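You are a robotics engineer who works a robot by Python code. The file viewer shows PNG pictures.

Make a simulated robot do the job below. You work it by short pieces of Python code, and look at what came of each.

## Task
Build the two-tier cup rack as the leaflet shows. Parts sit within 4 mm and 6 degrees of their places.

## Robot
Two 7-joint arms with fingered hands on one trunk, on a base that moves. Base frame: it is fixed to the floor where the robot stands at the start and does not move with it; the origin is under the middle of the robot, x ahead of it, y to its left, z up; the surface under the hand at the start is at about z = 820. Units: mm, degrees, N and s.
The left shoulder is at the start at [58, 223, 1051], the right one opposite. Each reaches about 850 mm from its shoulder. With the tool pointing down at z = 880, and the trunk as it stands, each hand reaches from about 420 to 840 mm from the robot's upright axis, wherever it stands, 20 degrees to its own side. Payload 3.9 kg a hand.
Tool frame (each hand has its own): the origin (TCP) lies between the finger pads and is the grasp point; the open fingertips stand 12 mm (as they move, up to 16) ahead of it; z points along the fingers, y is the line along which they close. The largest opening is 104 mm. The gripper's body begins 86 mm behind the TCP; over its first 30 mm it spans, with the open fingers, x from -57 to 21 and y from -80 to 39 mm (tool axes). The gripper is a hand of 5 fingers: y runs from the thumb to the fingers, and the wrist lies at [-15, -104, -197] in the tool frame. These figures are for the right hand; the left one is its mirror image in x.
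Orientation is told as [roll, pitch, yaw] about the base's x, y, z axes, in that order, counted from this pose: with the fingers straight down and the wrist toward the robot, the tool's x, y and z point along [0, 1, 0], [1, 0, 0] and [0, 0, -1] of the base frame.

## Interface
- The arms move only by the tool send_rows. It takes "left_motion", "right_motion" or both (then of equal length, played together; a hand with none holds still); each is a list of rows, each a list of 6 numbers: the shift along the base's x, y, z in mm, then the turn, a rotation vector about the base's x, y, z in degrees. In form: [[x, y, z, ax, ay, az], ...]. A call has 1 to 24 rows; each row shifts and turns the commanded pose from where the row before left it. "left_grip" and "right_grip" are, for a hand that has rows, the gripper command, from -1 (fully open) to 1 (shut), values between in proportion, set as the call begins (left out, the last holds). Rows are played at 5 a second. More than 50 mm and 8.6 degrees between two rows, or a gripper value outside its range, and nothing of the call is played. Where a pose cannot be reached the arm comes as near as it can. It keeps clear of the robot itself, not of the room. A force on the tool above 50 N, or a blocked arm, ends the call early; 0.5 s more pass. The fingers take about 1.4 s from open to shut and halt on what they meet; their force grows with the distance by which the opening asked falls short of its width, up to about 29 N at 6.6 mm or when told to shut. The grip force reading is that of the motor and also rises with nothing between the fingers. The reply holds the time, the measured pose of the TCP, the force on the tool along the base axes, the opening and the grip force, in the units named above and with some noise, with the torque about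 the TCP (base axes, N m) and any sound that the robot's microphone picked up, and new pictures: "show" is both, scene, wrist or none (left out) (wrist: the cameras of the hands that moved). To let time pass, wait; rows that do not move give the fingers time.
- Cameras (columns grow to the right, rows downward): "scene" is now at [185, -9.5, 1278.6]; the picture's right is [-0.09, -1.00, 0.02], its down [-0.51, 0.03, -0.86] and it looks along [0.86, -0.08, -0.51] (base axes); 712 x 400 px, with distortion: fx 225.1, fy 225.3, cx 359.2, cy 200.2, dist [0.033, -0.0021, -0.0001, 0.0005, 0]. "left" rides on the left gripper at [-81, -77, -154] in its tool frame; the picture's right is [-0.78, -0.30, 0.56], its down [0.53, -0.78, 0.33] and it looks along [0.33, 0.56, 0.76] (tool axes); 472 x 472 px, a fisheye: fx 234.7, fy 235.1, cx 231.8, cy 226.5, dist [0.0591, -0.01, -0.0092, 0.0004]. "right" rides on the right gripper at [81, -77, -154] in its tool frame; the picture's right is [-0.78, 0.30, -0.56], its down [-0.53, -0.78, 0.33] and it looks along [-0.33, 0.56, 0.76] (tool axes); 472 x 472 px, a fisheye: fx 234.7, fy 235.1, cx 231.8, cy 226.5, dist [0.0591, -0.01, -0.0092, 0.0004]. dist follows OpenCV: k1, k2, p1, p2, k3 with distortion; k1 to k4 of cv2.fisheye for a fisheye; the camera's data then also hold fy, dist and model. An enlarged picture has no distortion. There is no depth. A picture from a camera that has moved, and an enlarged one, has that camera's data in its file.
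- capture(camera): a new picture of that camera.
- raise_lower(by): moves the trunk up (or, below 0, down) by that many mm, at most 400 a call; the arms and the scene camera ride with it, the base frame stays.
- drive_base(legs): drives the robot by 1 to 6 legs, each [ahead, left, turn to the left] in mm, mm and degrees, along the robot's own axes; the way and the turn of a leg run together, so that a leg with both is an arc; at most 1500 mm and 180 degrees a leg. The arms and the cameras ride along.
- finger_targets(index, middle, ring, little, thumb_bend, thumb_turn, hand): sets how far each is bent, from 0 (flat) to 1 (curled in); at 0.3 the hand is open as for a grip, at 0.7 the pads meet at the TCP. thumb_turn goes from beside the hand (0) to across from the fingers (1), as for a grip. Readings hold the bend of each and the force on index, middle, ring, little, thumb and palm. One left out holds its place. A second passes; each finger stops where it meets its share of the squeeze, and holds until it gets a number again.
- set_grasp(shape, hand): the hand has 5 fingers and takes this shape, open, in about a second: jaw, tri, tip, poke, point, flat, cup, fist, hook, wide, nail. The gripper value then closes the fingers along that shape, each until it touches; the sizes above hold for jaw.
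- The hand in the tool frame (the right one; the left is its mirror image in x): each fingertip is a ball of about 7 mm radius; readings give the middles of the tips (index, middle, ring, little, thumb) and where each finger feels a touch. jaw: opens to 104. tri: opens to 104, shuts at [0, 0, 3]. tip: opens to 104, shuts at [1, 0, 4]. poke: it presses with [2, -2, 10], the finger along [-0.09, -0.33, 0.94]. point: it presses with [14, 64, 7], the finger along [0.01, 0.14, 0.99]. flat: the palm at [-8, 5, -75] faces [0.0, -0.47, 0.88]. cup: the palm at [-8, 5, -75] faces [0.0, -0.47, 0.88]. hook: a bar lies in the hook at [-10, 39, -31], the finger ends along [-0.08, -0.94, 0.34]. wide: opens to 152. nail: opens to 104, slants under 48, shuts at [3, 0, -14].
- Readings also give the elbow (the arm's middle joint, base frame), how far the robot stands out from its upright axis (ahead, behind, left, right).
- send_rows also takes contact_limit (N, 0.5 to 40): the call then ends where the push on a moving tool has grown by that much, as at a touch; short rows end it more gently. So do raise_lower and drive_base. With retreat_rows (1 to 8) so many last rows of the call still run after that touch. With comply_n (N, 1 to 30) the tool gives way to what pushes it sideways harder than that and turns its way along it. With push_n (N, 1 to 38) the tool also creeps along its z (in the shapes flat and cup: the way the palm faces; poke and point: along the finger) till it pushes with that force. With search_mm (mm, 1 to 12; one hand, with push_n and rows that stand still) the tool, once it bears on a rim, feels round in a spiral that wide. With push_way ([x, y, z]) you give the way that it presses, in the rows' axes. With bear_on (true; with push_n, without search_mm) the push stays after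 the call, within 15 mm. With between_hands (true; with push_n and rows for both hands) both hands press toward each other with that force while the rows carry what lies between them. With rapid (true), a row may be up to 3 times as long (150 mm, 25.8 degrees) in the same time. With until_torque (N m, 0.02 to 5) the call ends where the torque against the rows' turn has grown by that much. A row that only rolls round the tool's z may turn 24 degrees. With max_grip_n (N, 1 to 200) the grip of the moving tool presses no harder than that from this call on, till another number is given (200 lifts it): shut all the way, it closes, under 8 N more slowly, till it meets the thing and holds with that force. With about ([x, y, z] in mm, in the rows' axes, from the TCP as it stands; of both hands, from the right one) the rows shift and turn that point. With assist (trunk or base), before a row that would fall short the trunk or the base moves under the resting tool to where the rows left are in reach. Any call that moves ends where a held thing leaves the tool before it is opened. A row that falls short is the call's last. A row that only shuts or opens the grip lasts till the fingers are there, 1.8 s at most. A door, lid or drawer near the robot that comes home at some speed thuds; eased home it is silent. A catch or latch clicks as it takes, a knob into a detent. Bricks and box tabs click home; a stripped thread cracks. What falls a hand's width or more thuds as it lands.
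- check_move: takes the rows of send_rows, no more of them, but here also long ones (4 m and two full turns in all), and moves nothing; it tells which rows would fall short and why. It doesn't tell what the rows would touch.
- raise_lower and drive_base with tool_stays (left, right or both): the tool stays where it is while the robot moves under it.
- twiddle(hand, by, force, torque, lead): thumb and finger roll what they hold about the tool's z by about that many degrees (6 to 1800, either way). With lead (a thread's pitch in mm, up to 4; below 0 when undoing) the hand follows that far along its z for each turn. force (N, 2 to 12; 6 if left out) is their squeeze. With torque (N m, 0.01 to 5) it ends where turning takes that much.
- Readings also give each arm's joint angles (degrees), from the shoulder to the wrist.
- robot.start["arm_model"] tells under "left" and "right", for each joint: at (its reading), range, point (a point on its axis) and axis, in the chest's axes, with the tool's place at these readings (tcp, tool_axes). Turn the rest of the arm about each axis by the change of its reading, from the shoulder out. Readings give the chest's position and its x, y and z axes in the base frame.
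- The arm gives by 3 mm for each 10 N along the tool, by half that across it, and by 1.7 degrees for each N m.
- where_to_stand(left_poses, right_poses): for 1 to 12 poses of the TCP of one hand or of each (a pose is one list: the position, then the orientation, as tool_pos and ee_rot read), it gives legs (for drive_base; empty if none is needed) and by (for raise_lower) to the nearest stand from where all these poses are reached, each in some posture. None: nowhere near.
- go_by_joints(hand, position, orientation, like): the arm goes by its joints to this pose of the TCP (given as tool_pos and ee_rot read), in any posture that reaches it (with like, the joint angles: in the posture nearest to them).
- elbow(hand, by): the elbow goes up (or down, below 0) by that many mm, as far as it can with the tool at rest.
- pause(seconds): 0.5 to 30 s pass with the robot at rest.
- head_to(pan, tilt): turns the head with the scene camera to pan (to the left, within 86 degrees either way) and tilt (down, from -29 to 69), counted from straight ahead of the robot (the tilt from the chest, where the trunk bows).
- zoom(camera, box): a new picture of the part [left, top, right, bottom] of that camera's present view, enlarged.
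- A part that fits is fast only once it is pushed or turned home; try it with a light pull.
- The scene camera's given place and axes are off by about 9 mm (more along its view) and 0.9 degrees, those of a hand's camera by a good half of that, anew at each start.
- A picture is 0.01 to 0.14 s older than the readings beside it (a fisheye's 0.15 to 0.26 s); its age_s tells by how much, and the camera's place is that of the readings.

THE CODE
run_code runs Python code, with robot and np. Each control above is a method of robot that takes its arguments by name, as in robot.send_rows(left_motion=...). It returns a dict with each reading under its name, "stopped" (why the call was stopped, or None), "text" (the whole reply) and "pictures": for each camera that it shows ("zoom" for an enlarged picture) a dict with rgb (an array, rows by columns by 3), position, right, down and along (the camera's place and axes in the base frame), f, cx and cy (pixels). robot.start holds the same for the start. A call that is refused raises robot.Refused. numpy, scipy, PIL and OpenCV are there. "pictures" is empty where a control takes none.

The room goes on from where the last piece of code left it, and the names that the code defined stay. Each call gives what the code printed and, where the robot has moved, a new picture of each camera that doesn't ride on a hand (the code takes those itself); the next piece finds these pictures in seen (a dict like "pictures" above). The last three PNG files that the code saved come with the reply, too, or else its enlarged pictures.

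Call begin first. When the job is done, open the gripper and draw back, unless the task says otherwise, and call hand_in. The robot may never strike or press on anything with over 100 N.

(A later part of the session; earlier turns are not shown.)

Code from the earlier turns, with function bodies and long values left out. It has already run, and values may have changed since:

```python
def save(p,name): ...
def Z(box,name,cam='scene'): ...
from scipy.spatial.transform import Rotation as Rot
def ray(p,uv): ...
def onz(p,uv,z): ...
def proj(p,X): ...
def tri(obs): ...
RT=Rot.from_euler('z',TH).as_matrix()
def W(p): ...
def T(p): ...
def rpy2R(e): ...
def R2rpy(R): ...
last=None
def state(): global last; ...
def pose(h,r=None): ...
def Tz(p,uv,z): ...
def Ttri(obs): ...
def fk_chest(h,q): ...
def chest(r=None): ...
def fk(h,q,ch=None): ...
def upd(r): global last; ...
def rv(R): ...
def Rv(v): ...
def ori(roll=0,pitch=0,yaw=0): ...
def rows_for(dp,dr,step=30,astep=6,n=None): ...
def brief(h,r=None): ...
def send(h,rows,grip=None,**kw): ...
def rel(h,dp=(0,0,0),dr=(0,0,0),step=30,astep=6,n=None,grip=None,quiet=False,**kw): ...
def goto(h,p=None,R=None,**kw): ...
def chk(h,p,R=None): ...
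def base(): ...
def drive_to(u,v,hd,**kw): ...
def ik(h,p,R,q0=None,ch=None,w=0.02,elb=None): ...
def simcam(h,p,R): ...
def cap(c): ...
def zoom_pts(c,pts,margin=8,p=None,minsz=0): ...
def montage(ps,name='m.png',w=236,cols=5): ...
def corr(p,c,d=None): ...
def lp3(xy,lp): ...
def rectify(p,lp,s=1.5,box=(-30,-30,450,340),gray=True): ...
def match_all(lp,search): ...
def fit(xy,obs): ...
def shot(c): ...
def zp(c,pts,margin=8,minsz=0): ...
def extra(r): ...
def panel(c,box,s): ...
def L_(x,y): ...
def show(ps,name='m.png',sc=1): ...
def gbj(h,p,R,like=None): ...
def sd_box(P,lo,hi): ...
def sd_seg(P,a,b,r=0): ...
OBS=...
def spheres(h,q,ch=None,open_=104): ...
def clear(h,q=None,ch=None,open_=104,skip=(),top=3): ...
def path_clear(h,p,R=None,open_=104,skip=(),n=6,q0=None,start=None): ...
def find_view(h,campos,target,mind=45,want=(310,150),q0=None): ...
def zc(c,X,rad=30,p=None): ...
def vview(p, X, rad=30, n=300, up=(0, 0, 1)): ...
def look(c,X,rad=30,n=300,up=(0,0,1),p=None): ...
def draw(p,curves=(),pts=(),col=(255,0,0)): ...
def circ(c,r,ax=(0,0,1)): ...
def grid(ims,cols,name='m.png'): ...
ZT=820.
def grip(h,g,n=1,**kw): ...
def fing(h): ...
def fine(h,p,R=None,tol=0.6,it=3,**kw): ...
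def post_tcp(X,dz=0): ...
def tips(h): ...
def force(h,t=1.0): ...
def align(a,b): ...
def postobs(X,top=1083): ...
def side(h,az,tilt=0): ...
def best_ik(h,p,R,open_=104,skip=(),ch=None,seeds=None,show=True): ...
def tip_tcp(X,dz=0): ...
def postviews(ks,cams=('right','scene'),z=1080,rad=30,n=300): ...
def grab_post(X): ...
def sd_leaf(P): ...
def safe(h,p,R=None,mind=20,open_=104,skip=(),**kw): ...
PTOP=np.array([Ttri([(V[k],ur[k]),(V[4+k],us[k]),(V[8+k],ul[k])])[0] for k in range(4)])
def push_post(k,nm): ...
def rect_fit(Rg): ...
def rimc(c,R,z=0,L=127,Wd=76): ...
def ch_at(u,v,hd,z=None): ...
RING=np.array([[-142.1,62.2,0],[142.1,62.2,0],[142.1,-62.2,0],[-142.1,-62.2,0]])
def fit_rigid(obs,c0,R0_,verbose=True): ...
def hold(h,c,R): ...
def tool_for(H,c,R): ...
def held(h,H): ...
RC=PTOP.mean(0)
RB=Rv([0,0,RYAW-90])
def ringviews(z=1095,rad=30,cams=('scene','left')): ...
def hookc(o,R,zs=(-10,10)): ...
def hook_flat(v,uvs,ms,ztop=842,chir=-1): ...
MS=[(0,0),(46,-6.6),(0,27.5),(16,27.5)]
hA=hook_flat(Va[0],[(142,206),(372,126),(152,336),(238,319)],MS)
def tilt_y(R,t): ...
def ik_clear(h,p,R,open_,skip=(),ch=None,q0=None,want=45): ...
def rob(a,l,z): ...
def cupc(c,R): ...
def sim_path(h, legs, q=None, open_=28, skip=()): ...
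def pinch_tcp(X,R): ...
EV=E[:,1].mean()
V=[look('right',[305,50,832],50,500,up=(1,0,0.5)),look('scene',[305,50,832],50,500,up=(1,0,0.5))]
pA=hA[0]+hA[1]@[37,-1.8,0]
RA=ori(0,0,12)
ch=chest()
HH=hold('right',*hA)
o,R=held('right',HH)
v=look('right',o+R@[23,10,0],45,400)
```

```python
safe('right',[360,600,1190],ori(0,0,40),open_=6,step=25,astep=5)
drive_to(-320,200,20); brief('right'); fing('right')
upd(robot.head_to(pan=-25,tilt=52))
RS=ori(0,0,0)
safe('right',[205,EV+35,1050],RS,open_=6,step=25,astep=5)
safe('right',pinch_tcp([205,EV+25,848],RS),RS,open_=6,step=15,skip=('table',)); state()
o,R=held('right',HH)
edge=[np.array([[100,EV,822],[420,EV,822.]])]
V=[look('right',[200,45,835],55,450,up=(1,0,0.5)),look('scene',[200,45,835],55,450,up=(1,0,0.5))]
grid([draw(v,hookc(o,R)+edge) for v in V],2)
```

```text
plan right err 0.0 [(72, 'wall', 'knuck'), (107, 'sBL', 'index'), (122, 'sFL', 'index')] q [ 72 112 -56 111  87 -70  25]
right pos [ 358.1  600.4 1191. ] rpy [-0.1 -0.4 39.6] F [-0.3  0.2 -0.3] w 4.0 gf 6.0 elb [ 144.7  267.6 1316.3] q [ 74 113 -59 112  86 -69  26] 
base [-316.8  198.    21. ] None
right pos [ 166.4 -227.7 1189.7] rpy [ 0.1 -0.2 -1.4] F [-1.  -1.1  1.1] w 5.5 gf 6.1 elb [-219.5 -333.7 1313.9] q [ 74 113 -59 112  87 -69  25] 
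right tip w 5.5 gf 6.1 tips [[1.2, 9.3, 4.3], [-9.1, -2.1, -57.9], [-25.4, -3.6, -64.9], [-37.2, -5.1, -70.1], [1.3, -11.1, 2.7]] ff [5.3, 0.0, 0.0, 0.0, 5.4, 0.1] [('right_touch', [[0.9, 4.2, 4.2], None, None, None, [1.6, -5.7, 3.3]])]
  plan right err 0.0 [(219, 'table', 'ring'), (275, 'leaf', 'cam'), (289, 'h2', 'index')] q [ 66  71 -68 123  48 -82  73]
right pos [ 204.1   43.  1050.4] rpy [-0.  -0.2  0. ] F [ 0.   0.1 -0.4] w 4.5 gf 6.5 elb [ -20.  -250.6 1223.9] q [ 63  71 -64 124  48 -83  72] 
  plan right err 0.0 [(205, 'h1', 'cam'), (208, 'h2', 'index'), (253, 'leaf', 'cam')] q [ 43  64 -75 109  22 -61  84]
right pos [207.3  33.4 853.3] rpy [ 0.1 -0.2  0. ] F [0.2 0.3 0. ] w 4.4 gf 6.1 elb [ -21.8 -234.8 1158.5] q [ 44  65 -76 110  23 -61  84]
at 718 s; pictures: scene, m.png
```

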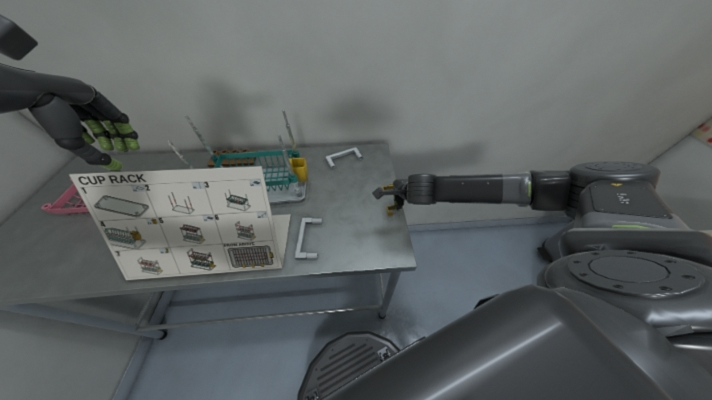

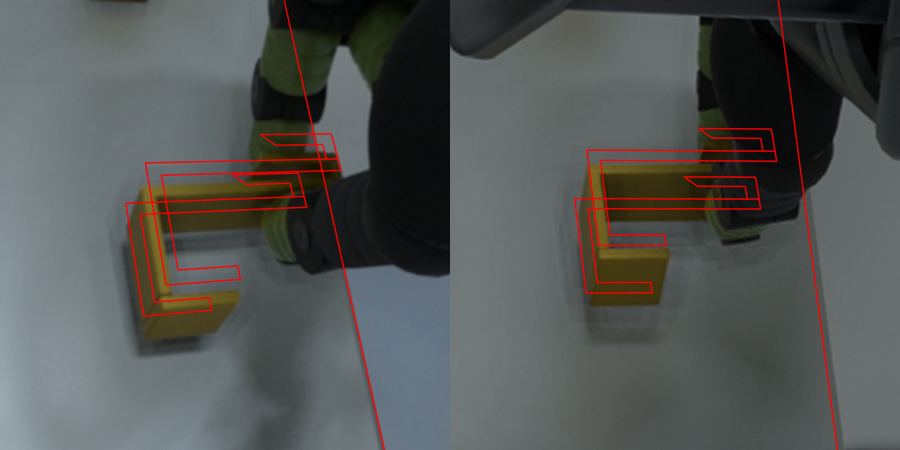

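```python
rel('right',[0,0,-21],step=1.5,contact_limit=1.5)
grip('right',0.55); rel('right',[0,0,60],step=12); state()
v=look('scene',[200,50,832],50,400,up=(1,0,0.5)); v2=look('right',[200,50,832],50,400,up=(1,0,0.5))
safe('right',[200,130,1080],ori(0,0,10),open_=22); state()
H1=np.array([120,320,835.]); H2=np.array([462,195,835.])
V=[look(c_,X,95,600,up=(1,0,0.5)) for X in (H1,H2) for c_ in ('right','scene')]
grid(V,2); grid([v,v2],2,'a.png')
```

```text
>> stopped in row 13 (right hand): the force on the tool changed by as much as was asked; the commanded pose now lies on the row's line, as far along as the tool got
right pos [204.6  33.7 836.3] rpy [ 0.1 -0.2  0.1] F [-0.5  0.1  1.3] w 4.4 gf 5.2 elb [ -24.4 -231.5 1152.2] q [ 42  64 -76 108  20 -60  86] STOP:stopped in row 13 (right hand): the force on the tool changed by as much as was asked; the commanded pose now lies on the row's line, as far along as the tool got
right pos [204.9  33.6 895.6] rpy [ 0.1 -0.2  0. ] F [ 0.8  0.6 -0.2] w 20.7 gf 0.0 elb [ -26.3 -249.1 1173.4] q [ 46  68 -72 115  28 -66  81] 
  plan right err 0.0 [(96, 'table', 'thumb'), (212, 'h2', 'index'), (223, 'h1', 'index')] q [ 69  57 -63 121  50 -90  67]
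right pos [ 200.4  129.9 1081.1] rpy [ 0.   0.3 10. ] F [ 0.6 -0.3  0.6] w 20.7 gf 0.0 elb [  33.8 -189.8 1211.1] q [ 69  57 -63 121  51 -90  67]
at 728 s; pictures: scene, m.png, a.png
```

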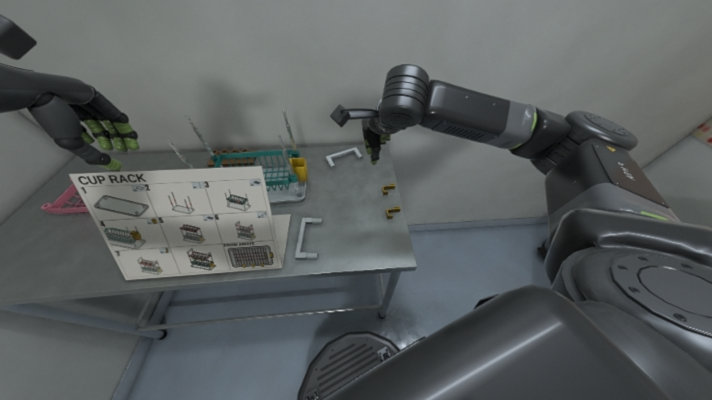

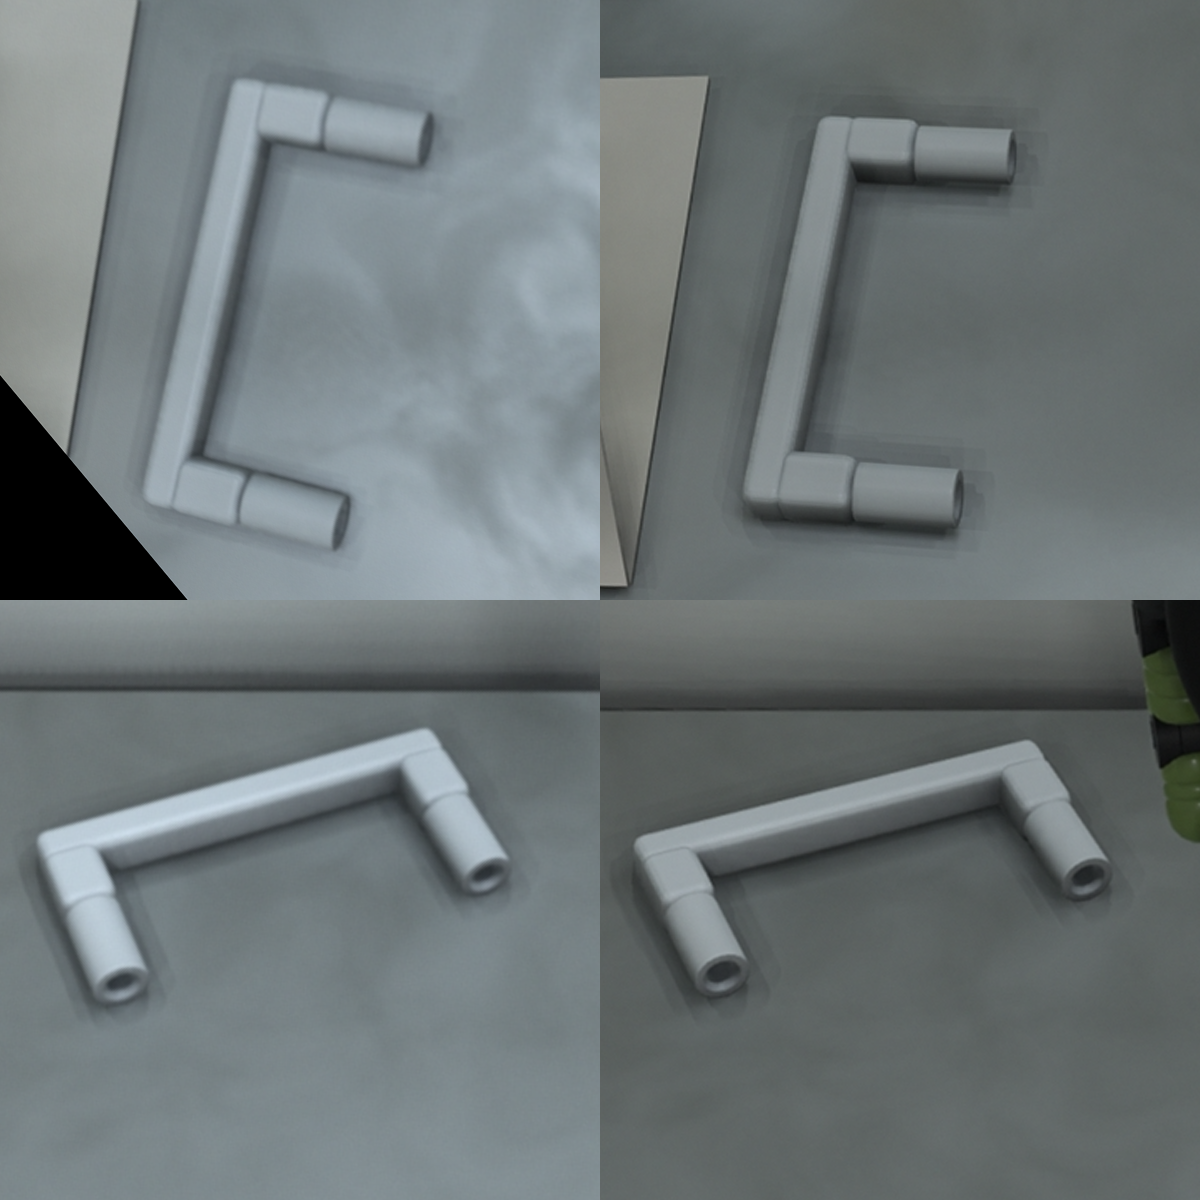

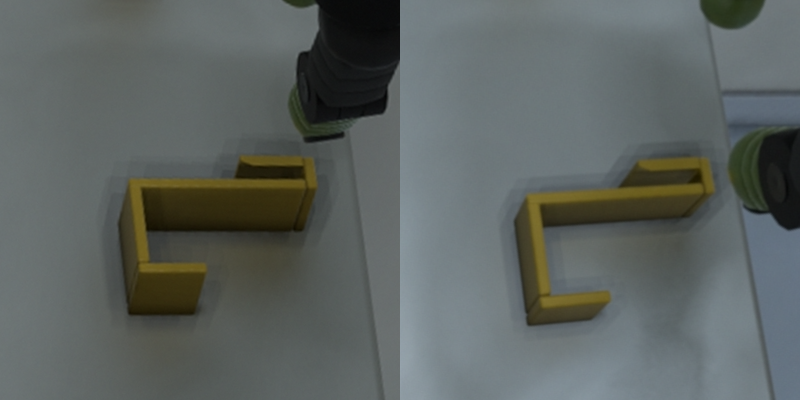

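```python
VH=V
safe('right',rob(500,-230,1230),ori(0,0,base()[2]+10),open_=22)
drive_to(-320,790,0); drive_to(-292,790,0,contact_limit=15); brief('left'); brief('right'); print(clear('left'),clear('right'),last['stands out'])
upd(robot.head_to(pan=10,tilt=45))
safe('left',[250,1060,1130],ori(0,0,0),open_=30); state()
a=look('scene',[420,1010,850],200,700); b=look('left',[420,1010,850],200,700)
grid([a,b],2)
```

```text
plan right err 0.0 [(223, 'sFR', 'index'), (242, 'leaf', 'index'), (275, 'table', 'ring')] q [ 86  49 -55 103  70 -93  37]
right pos [ 230.6  162.5 1231.9] rpy [-0.2  0.3 31. ] F [-0.2 -0.5  0. ] w 20.7 gf 0.1 elb [  68.1 -148.1 1268.9] q [ 88  49 -56 103  71 -94  37] 
  >> stops so far: 1 | stopped in leg 1: the robot was blocked (the scanner: something stands in an arm's way); the commanded pose is now the measured one
base [-320.5  766.6   20.3] stopped in leg 1: the robot was blocked (the scanner: something stands in an arm's way); the commanded pose is now the measured one
  >> stops so far: 2 | stopped in leg 1: the robot was blocked (the scanner: something stands in an arm's way); the commanded pose is now the measured one
base [-315.3  761.6   20.3] stopped in leg 1: the robot was blocked (the scanner: something stands in an arm's way); the commanded pose is now the measured one
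left pos [  62.3 1095.  1230.2] rpy [-0.1 -0.1  5.4] F [-0.3 -0.6  0.7] w 31.9 gf 0.0 elb [-206.  1248.4 1222.5] q [  77   39  -40  110   64 -106   38] STOP:stopped in leg 1: the robot was blocked (the scanner: something stands in an arm's way); the commanded pose is now the measured one
right pos [ 235.5  722.6 1229.8] rpy [-0.2  0.3 30.6] F [ 0.3  0.4 -0.1] w 20.7 gf 0.0 elb [  68.   415.5 1268. ] q [ 88  49 -56 103  71 -94  37] STOP:stopped in leg 1: the robot was blocked (the scanner: something stands in an arm's way); the commanded pose is now the measured one
[(12, 'lwall', 'upper'), (304, 'leaf', 'index'), (399, 'table', 'upper')] [(135, 'leaf', 'thumb'), (148, 'sFL', 'ring'), (186, 'sBL', 'ring')] [548.0, 310.0, 498.0, 538.0]
  plan left err 0.0 [(22, 'lwall', 'upper'), (228, 'leaf', 'cam'), (256, 'pink', 'index')] q [ 77  17 -52  69  51 -81  19]
  >> stops so far: 2
left pos [ 251.1 1061.8 1131.3] rpy [0.1 0.2 0. ] F [-0.7 -0.2  0.7] w 31.9 gf 0.0 elb [-119.6 1162.9 1206.4] q [ 77  17 -53  70  52 -81  20]
at 745 s; pictures: scene, m.png
```

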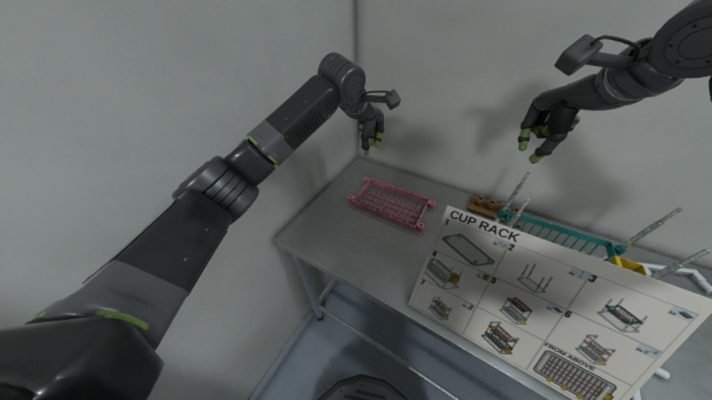

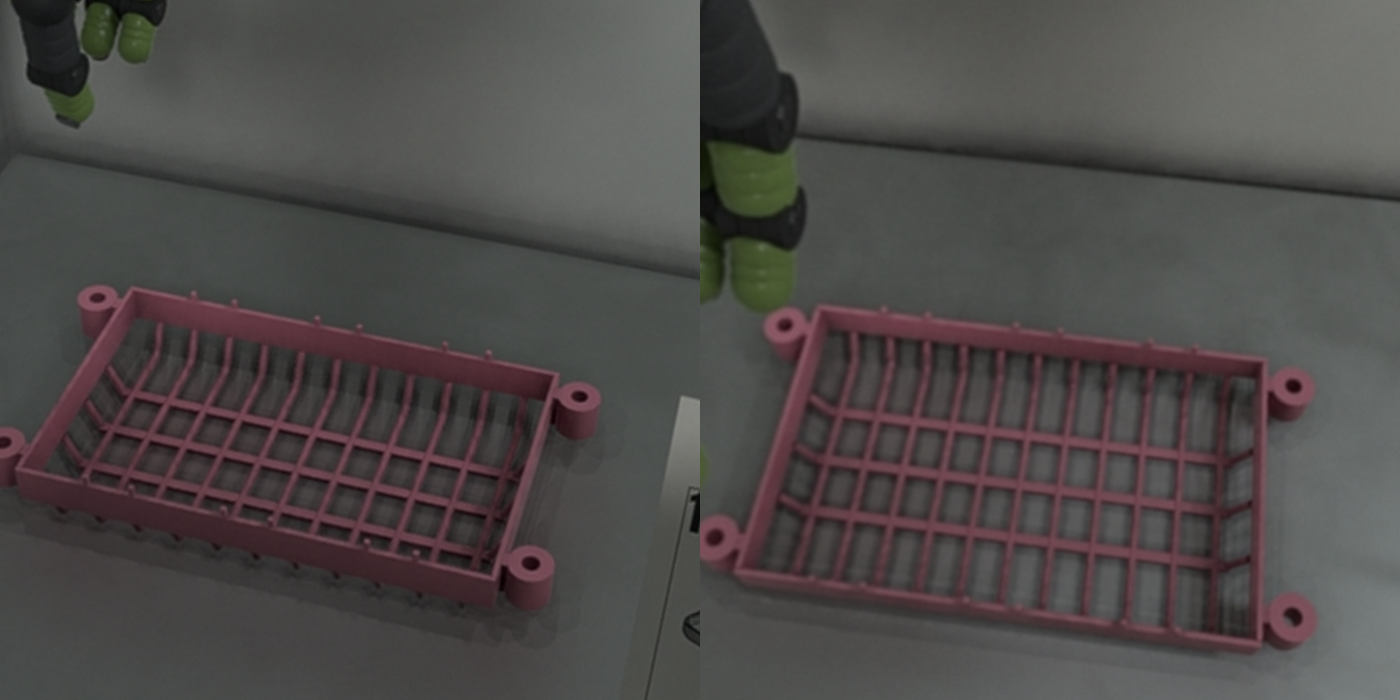

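```python
def extra(r):
    out=[l for l in r['text'].split('\n') if not (l.startswith(('left_','right_','time_s','trunk travel','robot x','stands out','chest ','head pan','stops so far')) or 'joints allow' in l)]
    if out: print('  >>',' | '.join(out))
def sweep(b0,b1):
    w=(999,)
    for t in np.linspace(0,1,9):
        ch=ch_at(*(np.array(b0)+t*(np.array(b1)-np.array(b0))))
        for h in ('left','right'): w=min(w,clear(h,None,ch,40,(),1)[0]+(h,))
    return w
def sdrive(u,v,hd,turn_first=None,mind=45,**kw):
    b=base(); opts={False:min(sweep(b,(u,v,b[2])),sweep((u,v,b[2]),(u,v,hd))),True:min(sweep(b,(b[0],b[1],hd)),sweep((b[0],b[1],hd),(u,v,hd)))}
    if turn_first is None: turn_first=opts[True][0]>opts[False][0]
    print('  sweep',opts)
    if opts[turn_first][0]<mind: raise RuntimeError('unsafe drive')
    if turn_first: drive_to(b[0],b[1],hd,**kw)
    return drive_to(u,v,hd,**kw)
safe('left',[240,1040,1200],ori(0,0,0),open_=30)
sdrive(-295,760,-8); upd(robot.head_to(pan=30,tilt=45))
safe('left',[260,1080,1060],ori(0,0,-5),open_=30); state()
P0=np.array([Tz(a,uv,866)[0] for uv in [(97,297),(580,396),(531,563),(3,443)]]); print(P0)
V=[look(c_,X,25,300,up=(1,0,0.5)) for c_ in ('scene','left') for X in P0]
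grid(V,4)
```

```text
plan left err 0.0 [(100, 'lwall', 'upper'), (236, 'leaf', 'thumb'), (269, 'pink', 'index')] q [ 84  15 -51  70  54 -88  22]
left pos [ 239.4 1038.4 1198.5] rpy [0.1 0.2 0. ] F [-0.2 -0.1  0. ] w 31.9 gf 0.1 elb [-109.2 1154.  1241.5] q [ 83  15 -51  70  53 -88  22] 
  sweep {False: (107, 'lwall', 'upper', 'left'), True: (107, 'lwall', 'upper', 'left')}
base [-292.7  759.9   -8.2] None
  plan left err 0.0 [(4, 'lwall', 'upper'), (116, 'leaf', 'thumb'), (142, 'sFL', 'index')] q [ 48  66 -38 102  59 -73  30]
Traceback (most recent call last):
  File "code130", line 20, in <module>
    safe('left',[260,1080,1060],ori(0,0,-5),open_=30); state()
    ~~~~^^^^^^^^^^^^^^^^^^^^^^^^^^^^^^^^^^^^^^^^^^^^^
  File "code70", line 11, in safe
    if e>2 or d<mind: raise RuntimeError('unsafe plan')
                      ^^^^^^^^^^^^^^^^^^^^^^^^^^^^^^^^^
RuntimeError: unsafe plan
at 749 s; pictures: scene
```

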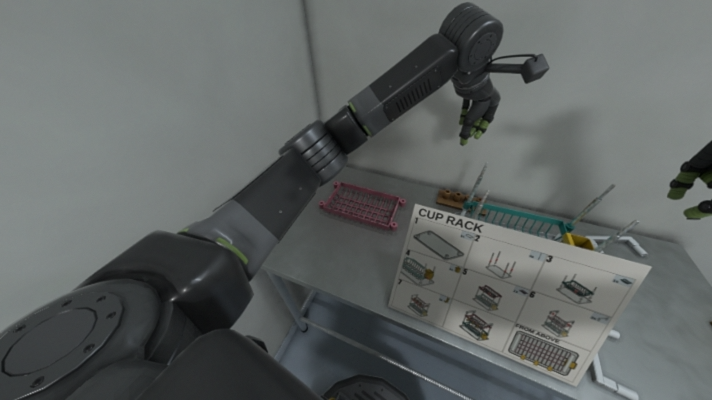

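```python
P0=np.array([Tz(a,uv,866)[0] for uv in [(97,297),(580,396),(531,563),(3,443)]]); print(P0)
pm=(P0[2]+P0[3])/2+[-12,0,0]; p0,Rl=pose('left')
for b in [(-292,760,-8),(-292,660,-8),(-292,620,-12),(-292,680,0),(-292,600,-5)]:
    ch=ch_at(*b); pp=fk('left',last['left_joint angles'],ch)
    q=np.array(last['left_joint angles'],float); out=[]
    for tgt in (pm+[-30,0,330],pm+[0,0,150],pm+[0,0,-7]):
        for t in np.linspace(0,1,5)[1:]:
            cur=fk('left',q,ch)[0]; q,e=ik('left',cur+(tgt-cur)*t,ori(0,0,0),q,ch)
        out.append((round(e,1),clear('left',q,ch,30,('pink','table'),1)[0],np.round(q).astype(int).tolist()))
    print(b,out)
```

```text
[[ 403.8 1157.5  866. ]
 [ 403.2  874.9  866. ]
 [ 279.9  875.1  866. ]
 [ 279.8 1156.7  866. ]]
(-292, 760, -8) [(np.float64(0.0), (49, 'lwall', 'upper'), [68, 54, -36, 107, 58, -102, 40]), (np.float64(0.0), (41, 'lwall', 'upper'), [47, 55, -42, 103, 45, -77, 43]), (np.float64(0.0), (60, 'lwall', 'upper'), [34, 50, -47, 91, 32, -58, 46])]
(-292, 660, -8) [(np.float64(0.0), (103, 'lwall', 'upper'), [63, 67, -31, 101, 65, -93, 28]), (np.float64(0.0), (100, 'lwall', 'upper'), [41, 67, -37, 97, 55, -66, 31]), (np.float64(0.0), (85, 'leaf', 'cam'), [29, 59, -42, 85, 44, -47, 33])]
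(-292, 620, -12) [(np.float64(0.0), (121, 'lwall', 'upper'), [57, 81, -29, 100, 73, -85, 25]), (np.float64(0.0), (116, 'leaf', 'cam'), [38, 80, -41, 97, 64, -56, 31]), (np.float64(0.0), (85, 'leaf', 'cam'), [27, 70, -47, 85, 52, -38, 35])]
(-292, 680, 0) [(np.float64(0.0), (106, 'lwall', 'upper'), [71, 52, -38, 95, 59, -95, 27]), (np.float64(0.0), (109, 'lwall', 'upper'), [51, 51, -43, 92, 50, -72, 28]), (np.float64(0.0), (85, 'leaf', 'cam'), [39, 45, -47, 79, 41, -52, 28])]
(-292, 600, -5) [(np.float64(0.0), (153, 'lwall', 'upper'), [65, 67, -32, 92, 67, -90, 18]), (np.float64(0.0), (116, 'leaf', 'cam'), [44, 66, -36, 89, 60, -64, 20]), (np.float64(0.0), (85, 'leaf', 'cam'), [32, 57, -41, 76, 53, -44, 19])]
at 749 s; pictures: none, as the robot has not moved
```

```python
OBS['pink']=lambda P:sd_box(P,[262,862,ZT],[421,1170,874])
sdrive(-292,660,-3)
upd(robot.set_grasp(shape='tri',hand='left')); grip('left',0.2,max_grip_n=200)
safe('left',[260,1010,1180],ori(0,0,0),open_=40)
safe('left',pm+[0,0,70],ori(0,0,0),open_=40,step=20); state()
V=[look(c_,X,25,300,up=(1,0,0.5)) for c_ in ('scene','left') for X in P0]
grid(V,4)
```

```text
sweep {False: (101, 'sFL', 'thumb', 'left'), True: (110, 'sFL', 'thumb', 'left')}
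base [-294.6  758.9   -2.5] None
base [-293.9  663.7   -2.8] None
  plan left err 0.0 [(122, 'lwall', 'upper'), (128, 'leaf', 'thumb'), (128, 'sFL', 'index')] q [ 69  55 -38  93  60 -91  25]
left pos [ 259.2 1011.2 1181.3] rpy [-0.  -0.1 -0.1] F [ 0.1 -0.6 -0.1] w 40.4 gf 0.0 elb [ -69.6 1138.1 1210.1] q [ 68  55 -36  94  59 -92  25] 
  plan left err 0.0 [(51, 'pink', 'ring'), (86, 'leaf', 'cam'), (105, 'table', 'ring')] q [ 40  54 -41  89  47 -60  28]
left pos [ 266.5 1015.4  933.7] rpy [-0.  -0.1 -0.1] F [-0.2 -0.2 -0.4] w 40.4 gf 0.0 elb [-123.1 1139.4 1124. ] q [ 39  55 -41  89  47 -60  29]
at 762 s; pictures: scene, m.png
```

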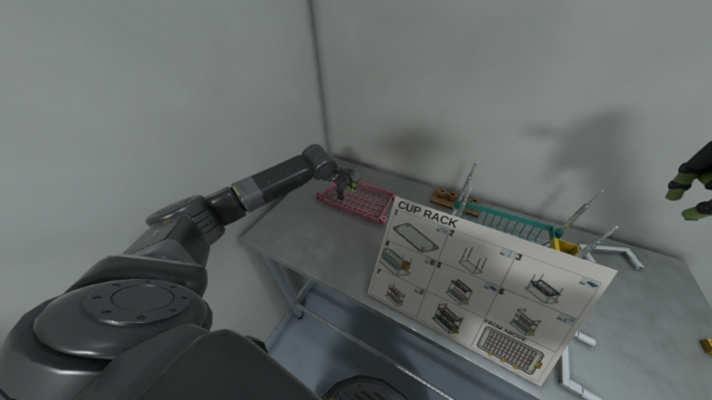

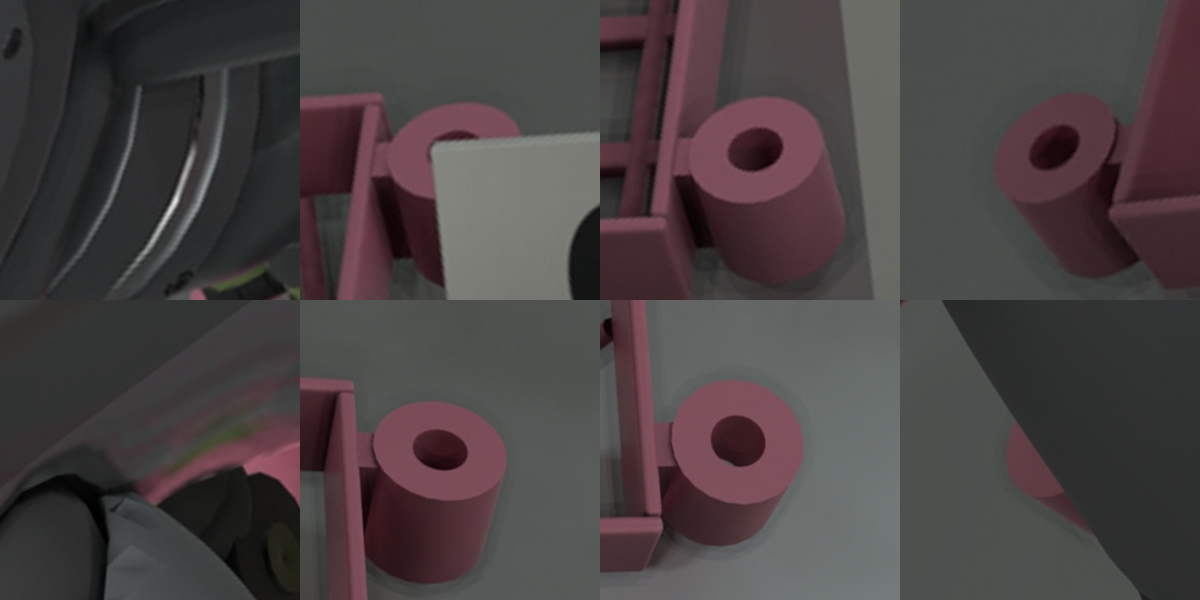

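```python
pc,pR=fit_rigid([(V[1],RING[1],(156,151)),(V[2],RING[2],(155,149)),(V[3],RING[3],(154,147)),(V[5],RING[1],(140,150)),(V[6],RING[2],(138,141))],P0.mean(0),Rv([0,0,-90]))
az=np.degrees(np.arctan2(pR[1,0],pR[0,0])); pR=Rv([0,0,az]); pm=pc+pR@[0,-74.7,0]; RL=ori(0,0,az+90); print(pm)
fine('left',pm+[0,0,-7],RL,tol=1,it=2,step=8,contact_limit=4)
grip('left',1,max_grip_n=200); state(); fing('left')
upd(robot.finger_targets(hand='left',little=1.0)); state(); fing('left')
rel('left',[0,0,28],step=5); upd(robot.pause(seconds=1)); fing('left')
RP_=pc+[0,0,20]+RING@pR.T
V=[look(c_,X,35,300,up=(1,0,0.5)) for c_ in ('scene','left') for X in RP_]
grid(V,4)
```

```text
fit [ 346.3 1017.5  860.7] rpy [ -0.2  -0.1 -90.2] res [-0.   0.1 -0.1  0.2  0.  -0.   0.  -0.1  0.1 -0.2]
[ 271.6 1017.7  860.7]
left pos [ 271.9 1018.   854.1] rpy [0. 0. 0.] F [1.2 0.7 0.4] w 40.4 gf 0.1 elb [-120.3 1123.3 1096. ] q [ 36  50 -45  80  43 -49  28] 
left tri w 0.0 gf 28.9 tips [[-7.4, 3.0, 4.7], [7.7, 2.8, 4.4], [24.4, -6.1, -63.7], [37.0, -7.8, -69.5], [0.3, -8.3, 1.5]] ff [14.2, 13.4, 0.1, 0.0, 27.5, 0.0] [('left_touch', [[-7.5, -1.3, 3.7], [8.6, -1.1, 3.1], None, None, [-0.1, -4.4, 2.8]])]
left fingers w 0.0 gf 27.5 tips [[-7.4, 3.0, 4.7], [7.7, 2.8, 4.4], [25.0, -4.7, -65.0], [34.9, -8.2, -67.8], [0.3, -8.3, 1.5]] ff [14.0, 13.4, 0.0, 0.0, 27.6, 0.0] [('left_touch', [[-8.5, -1.2, 3.9], [7.6, -1.2, 3.1], None, None, [-0.6, -4.3, 2.4]])]
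left pos [ 271.6 1018.6  883.1] rpy [0.1 0.1 0. ] F [ 0.1  0.5 -0.6] w 0.0 gf 28.6 elb [-120.1 1129.4 1108.9] q [ 37  52 -44  83  45 -53  28] 
left fingers w 0.0 gf 28.2 tips [[-7.4, 3.0, 4.7], [7.5, 3.7, 4.0], [25.0, -4.7, -65.0], [34.9, -8.2, -67.8], [0.3, -8.3, 1.5]] ff [14.4, 13.8, 0.0, 0.1, 28.2, 0.0] [('left_touch', [[-7.7, 0.4, 4.1], [8.6, -0.1, 3.4], None, None, [0.2, -2.4, 3.6]])]
at 772 s; pictures: scene, m.png
```

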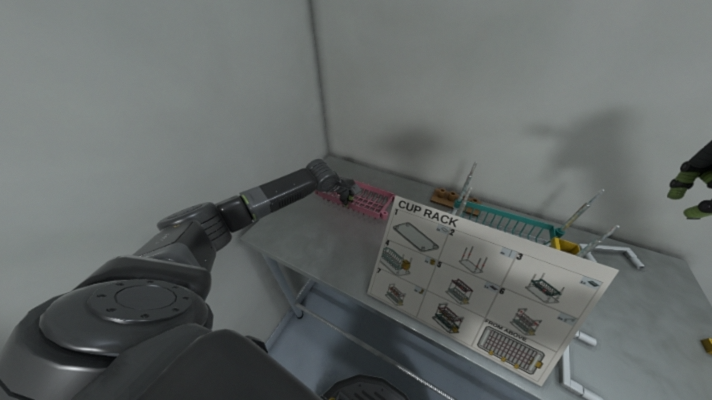

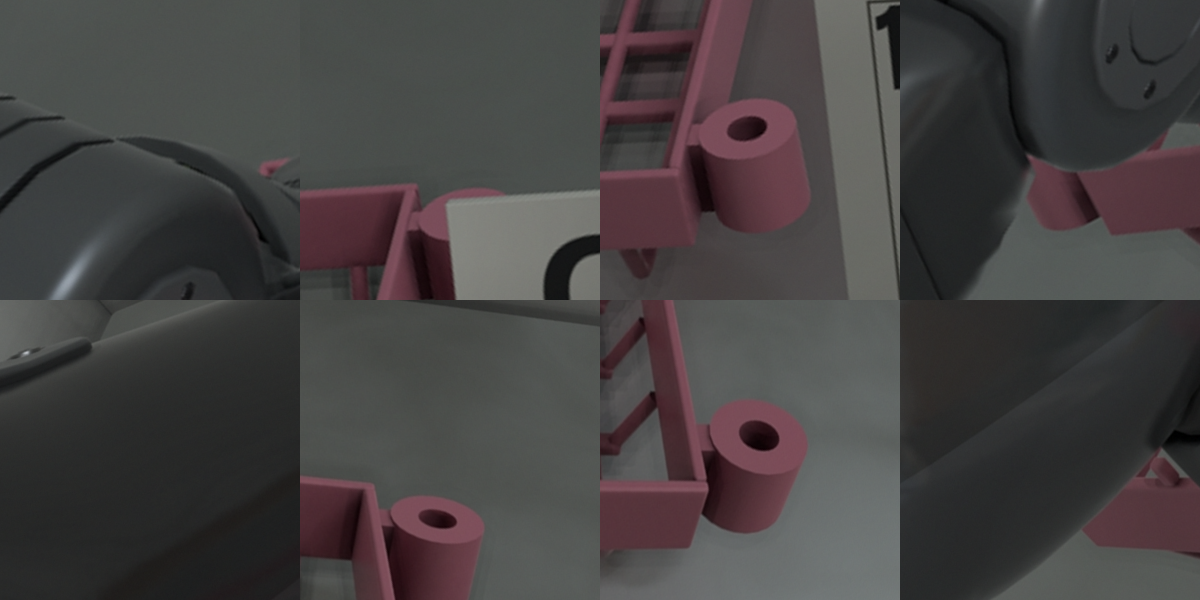

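```python
safe('left',pose('left')[0]+[0,0,70],ori(0,-11,0),open_=3,step=8,astep=2,skip=('pink',)); upd(robot.pause(seconds=1)); fing('left')
OBS.pop('pink')
RP_=pc+[0,0,95]+RING@pR.T
V=[look(c_,X,40,300,up=(1,0,0.5)) for c_ in ('scene','left') for X in RP_]
grid(V,4)
```

```text
plan left err 0.0 [(64, 'table', 'thumb'), (88, 'leaf', 'cam'), (105, 'lwall', 'upper')] q [ 34  59 -39  96  39 -50  36]
left pos [ 273.2 1019.9  951.2] rpy [ -0.4 -10.8   0.1] F [-0.2  0.1 -0.2] w 0.0 gf 28.3 elb [-145.3 1154.  1126.3] q [ 34  59 -38  96  39 -50  36] 
left fingers w 0.0 gf 28.4 tips [[-7.3, 4.2, 3.8], [7.5, 3.7, 4.0], [25.0, -4.7, -65.0], [34.9, -8.2, -67.8], [0.3, -8.3, 1.5]] ff [14.8, 14.2, 0.1, 0.0, 28.9, 0.0] [('left_touch', [[-8.0, -0.1, 3.4], [8.0, 0.0, 2.4], None, None, [-0.1, -3.7, 3.1]])]
at 775 s; pictures: scene, m.png
```

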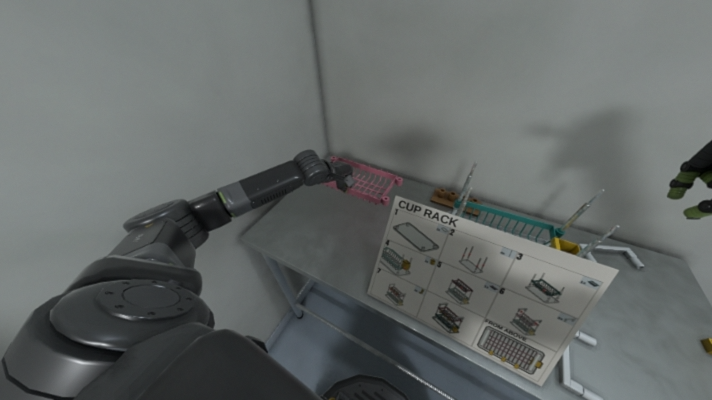

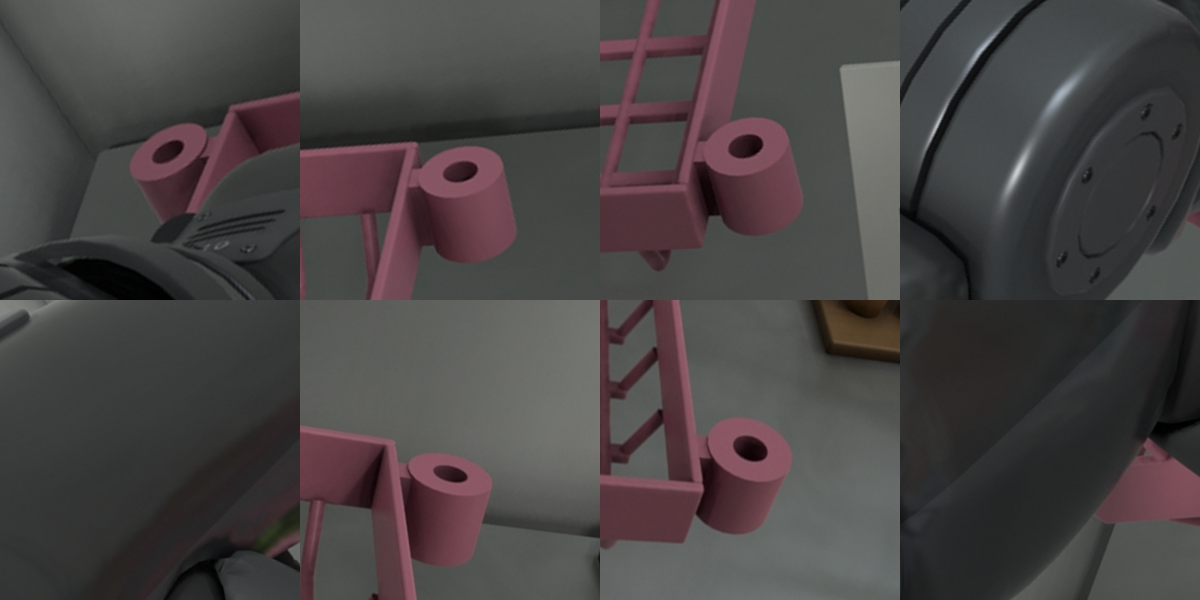

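```python
c,R=fit_rigid([(V[0],RING[0],(168,152)),(V[1],RING[1],(161,172)),(V[2],RING[2],(146,146)),(V[5],RING[1],(150,174)),(V[6],RING[2],(150,148))],pc+[0,0,95],pR)
HPk=hold('left',c,R); print(HPk[0])
safe('left',*tool_for(HPk,[350,990,1075],RB),open_=3,step=12,astep=2)
safe('left',*tool_for(HPk,[350,930,1175],RB),open_=3,step=12,astep=2); fing('left')
sdrive(-300,300,-3,turn_first=False); state(); fing('left'); print(held('left',HPk)[0])
upd(robot.head_to(pan=18,tilt=35))
for p,e in [([250,170,1200],(20,-35,25)),([260,200,1170],(25,-35,20))]:
    R_=ori(*e); c_=simcam('right',np.array(p,float),R_); print(p,e,T(c_['position']),proj(c_,W(PTOP)).round().tolist()); path_clear('right',p,R_,30)
```

```text
fit [ 347.9 1016.8  953.9] rpy [ -4.1   0.3 -91.2] res [ 0.  -0.  -0.1 -0.1  0.   0.2  0.1  0.2  0.1 -0.2]
[-3.  73.8 11.8]
  plan left err 0.0 [(89, 'leaf', 'cam'), (103, 'lwall', 'upper'), (139, 'table', 'thumb')] q [ 44  59 -35 105  40 -65  40]
left pos [ 274.5  988.7 1066.9] rpy [ -0.6 -14.8   2.6] F [ 0.   0.8 -1.4] w 0.0 gf 28.5 elb [-125.5 1154.9 1153.1] q [ 44  59 -36 106  39 -66  41] 
  plan left err 0.0 [(110, 'lwall', 'upper'), (123, 'leaf', 'cam'), (251, 'table', 'thumb')] q [ 60  50 -37 107  41 -85  41]
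left pos [ 275.1  928.7 1168.4] rpy [ -0.6 -14.7   2.6] F [-0.3 -0.1 -1.7] w 0.0 gf 29.3 elb [ -59.9 1119.6 1173.4] q [ 60  50 -37 108  41 -85  42] 
left fingers w 0.0 gf 29.3 tips [[-7.1, 3.1, 3.7], [7.5, 3.7, 4.0], [25.0, -4.7, -65.0], [34.9, -8.2, -67.8], [0.3, -8.3, 1.5]] ff [14.9, 14.2, 0.0, 0.1, 28.9, 0.0] [('left_touch', [[-7.4, -0.7, 3.1], [7.8, 0.3, 3.1], None, None, [0.0, -3.6, 3.0]])]
  sweep {False: (78, 'sFL', 'thumb', 'left'), True: (77, 'sFL', 'thumb', 'left')}
base [-298.5  298.9   -2.7] None
left fingers w 0.0 gf 29.0 tips [[-7.1, 3.1, 3.7], [7.5, 3.7, 4.0], [25.0, -4.7, -65.0], [34.9, -8.2, -67.8], [0.3, -8.3, 1.5]] ff [14.8, 14.3, 0.0, 0.0, 28.9, 0.1] [('left_touch', [[-7.6, -0.5, 2.8], [7.9, -0.1, 3.2], None, None, [-0.3, -2.9, 3.2]])]
[ 345.1  559.1 1175.9]
[250, 170, 1200] (20, -35, 25) [  93.3  122.8 1297.1] [[50.0, 174.0], [95.0, 173.0], [167.0, 227.0], [114.0, 241.0]]
  plan right err 0.0 [(220, 'sFR', 'index'), (249, 'leaf', 'thumb'), (267, 'sBR', 'index')] q [ 62  47 -48 105  70 -40  22]
[260, 200, 1170] (25, -35, 20) [ 104.2  152.2 1268.2] [[45.0, 181.0], [92.0, 176.0], [176.0, 226.0], [121.0, 244.0]]
  plan right err 0.0 [(179, 'sFR', 'index'), (212, 'leaf', 'thumb'), (228, 'sBR', 'index')] q [ 59  43 -50 104  60 -36  32]
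at 785 s; pictures: scene
```

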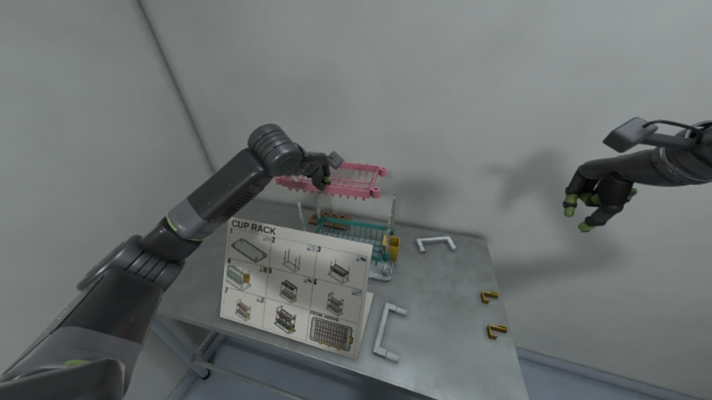

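```python
pO=[360,190,1100]; RO=ori(25,-35,45); c_=simcam('right',np.array(pO,float),RO); print(T(c_['position']),proj(c_,W(PTOP)).round().tolist())
safe('right',pO,RO,open_=22)
safe('left',*tool_for(HPk,[RC[0]+1,RC[1],1150],RB),open_=3,step=10,astep=2); state()
c,R=held('left',HPk); RP_=c+RING@R.T
V=[look(cm,X,25,300) for cm in ('scene','right','left') for X in RP_]
grid([draw(v,[circ(RP_[k%4],4.5)]) for k,v in enumerate(V)],4)
```

```text
[ 239.    80.8 1198.2] [[91.0, 149.0], [140.0, 155.0], [191.0, 199.0], [110.0, 193.0]]
  plan right err 0.0 [(169, 'sBR', 'index'), (173, 'sFR', 'index'), (188, 'wall', 'knuck')] q [ 67  16 -34  38 107 -64 -53]
right pos [ 364.4  192.1 1099.7] rpy [ 25.  -35.   45.2] F [-0.3  0.3  0.9] w 20.7 gf 0.1 elb [  -3.8  -20.8 1161.7] q [ 67  16 -36  38 109 -64 -54] 
  plan left err 0.0 [(95, 'leaf', 'thumb'), (98, 'sFL', 'ring'), (133, 'sFR', 'index')] q [ 60  44 -41 107  35 -85  45]
left pos [ 281.6  516.9 1141.1] rpy [ -0.6 -14.7   2.6] F [-0.9  0.1 -1.2] w 0.0 gf 28.8 elb [ -48.4  724.3 1157.5] q [ 60  44 -41 108  35 -86  46]
at 790 s; pictures: scene, m.png
```

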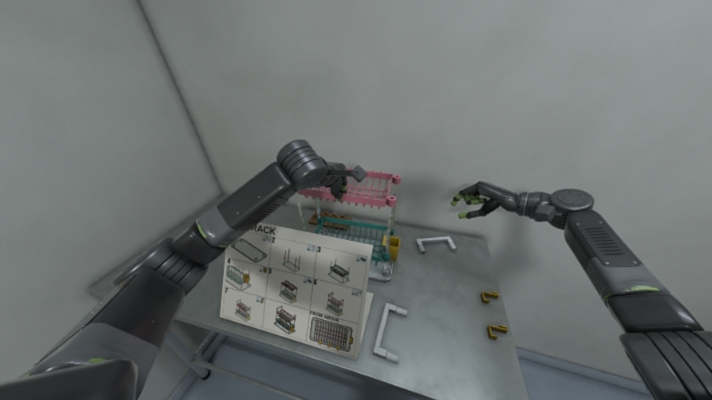

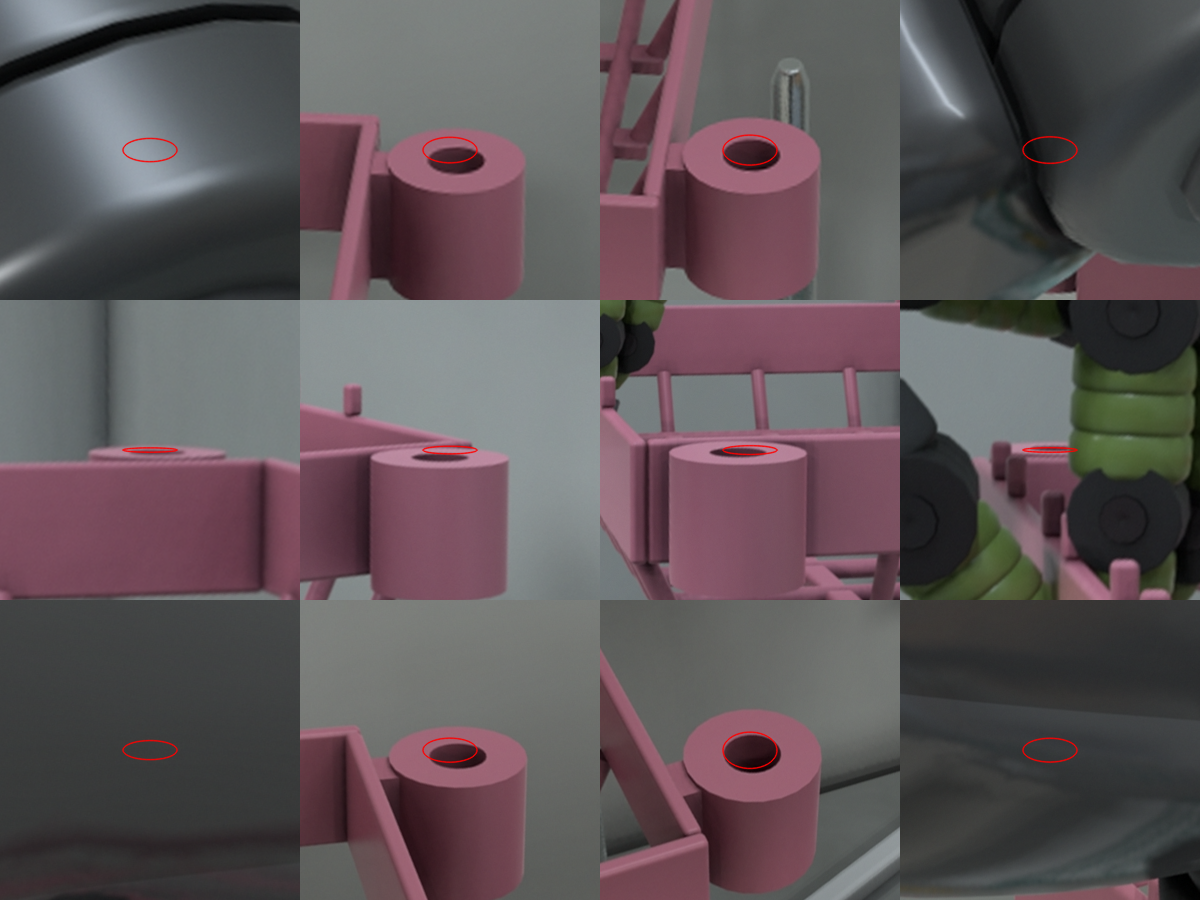

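```python
import inspect
print(RING, RB, RC, PTOP)
print(held('left',HPk))
brief('left'); brief('right')
```

```text
[[-142.1   62.2    0. ]
 [ 142.1   62.2    0. ]
 [ 142.1  -62.2    0. ]
 [-142.1  -62.2    0. ]] [[ 0.  1.  0.]
 [-1.  0. -0.]
 [-0.  0.  1.]] [ 355.7  517.9 1085.6] [[ 290.7  658.1 1085. ]
 [ 414.2  661.4 1085.2]
 [ 420.9  377.6 1085.9]
 [ 296.9  374.6 1086.4]]
(array([ 356. ,  517.3, 1148.7]), array([[ 0.,  1.,  0.],
       [-1.,  0., -0.],
       [-0., -0.,  1.]]))
left pos [ 281.6  517.  1141.2] rpy [ -0.6 -14.8   2.6] F [ 1.3  0.1 -1.1] w 0.0 gf 28.8 elb [ -48.4  724.3 1157.5] q [ 60  44 -41 108  35 -86  46] 
right pos [ 364.4  190.8 1100.2] rpy [ 25.2 -34.9  44.7] F [ 0.6 -0.7 -0.2] w 20.7 gf 0.1 elb [  -0.5  -21.3 1160.2] q [ 67  16 -36  38 109 -64 -53]
at 790 s; pictures: none, as the robot has not moved
```

```python
np.set_printoptions(precision=2,suppress=True)
c,R=held('left',HPk); print(c, Rot.from_matrix(R@RB.T).as_euler('xyz',degrees=True))
safe('left',*tool_for(HPk,[RC[0],RC[1],1118],RB),open_=3,mind=12,skip=('sFL','sBL','sBR','sFR'))
fine('left',*tool_for(HPk,[RC[0],RC[1],1118],RB))
V=ringviews(1100,35,('scene','right','left'))
grid(V,4)
```

```text
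[ 355.98  517.3  1148.71] [0.21 0.1  0.07]
  plan left err 0.0 [(75, 'leaf', 'thumb2'), (175, 'green', 'thumb'), (214, 'cup', 'index')] q [ 56  45 -42 107  32 -81  47]
left pos [ 280.95  516.35 1110.3 ] rpy [ -1.2 -14.9   2.8] F [-0.87  0.56 -0.7 ] w 0.0 gf 29.3 elb [ -59.37  727.16 1144.1 ] q [ 55  44 -42 108  32 -82  47] 
left pos [ 281.09  515.86 1110.9 ] rpy [ -1.1 -14.8   2.7] F [ 0.32 -0.17 -1.4 ] w 0.0 gf 28.9 elb [ -59.    725.42 1141.1 ] q [ 55  44 -42 108  32 -82  47]
at 793 s; pictures: scene, m.png
```

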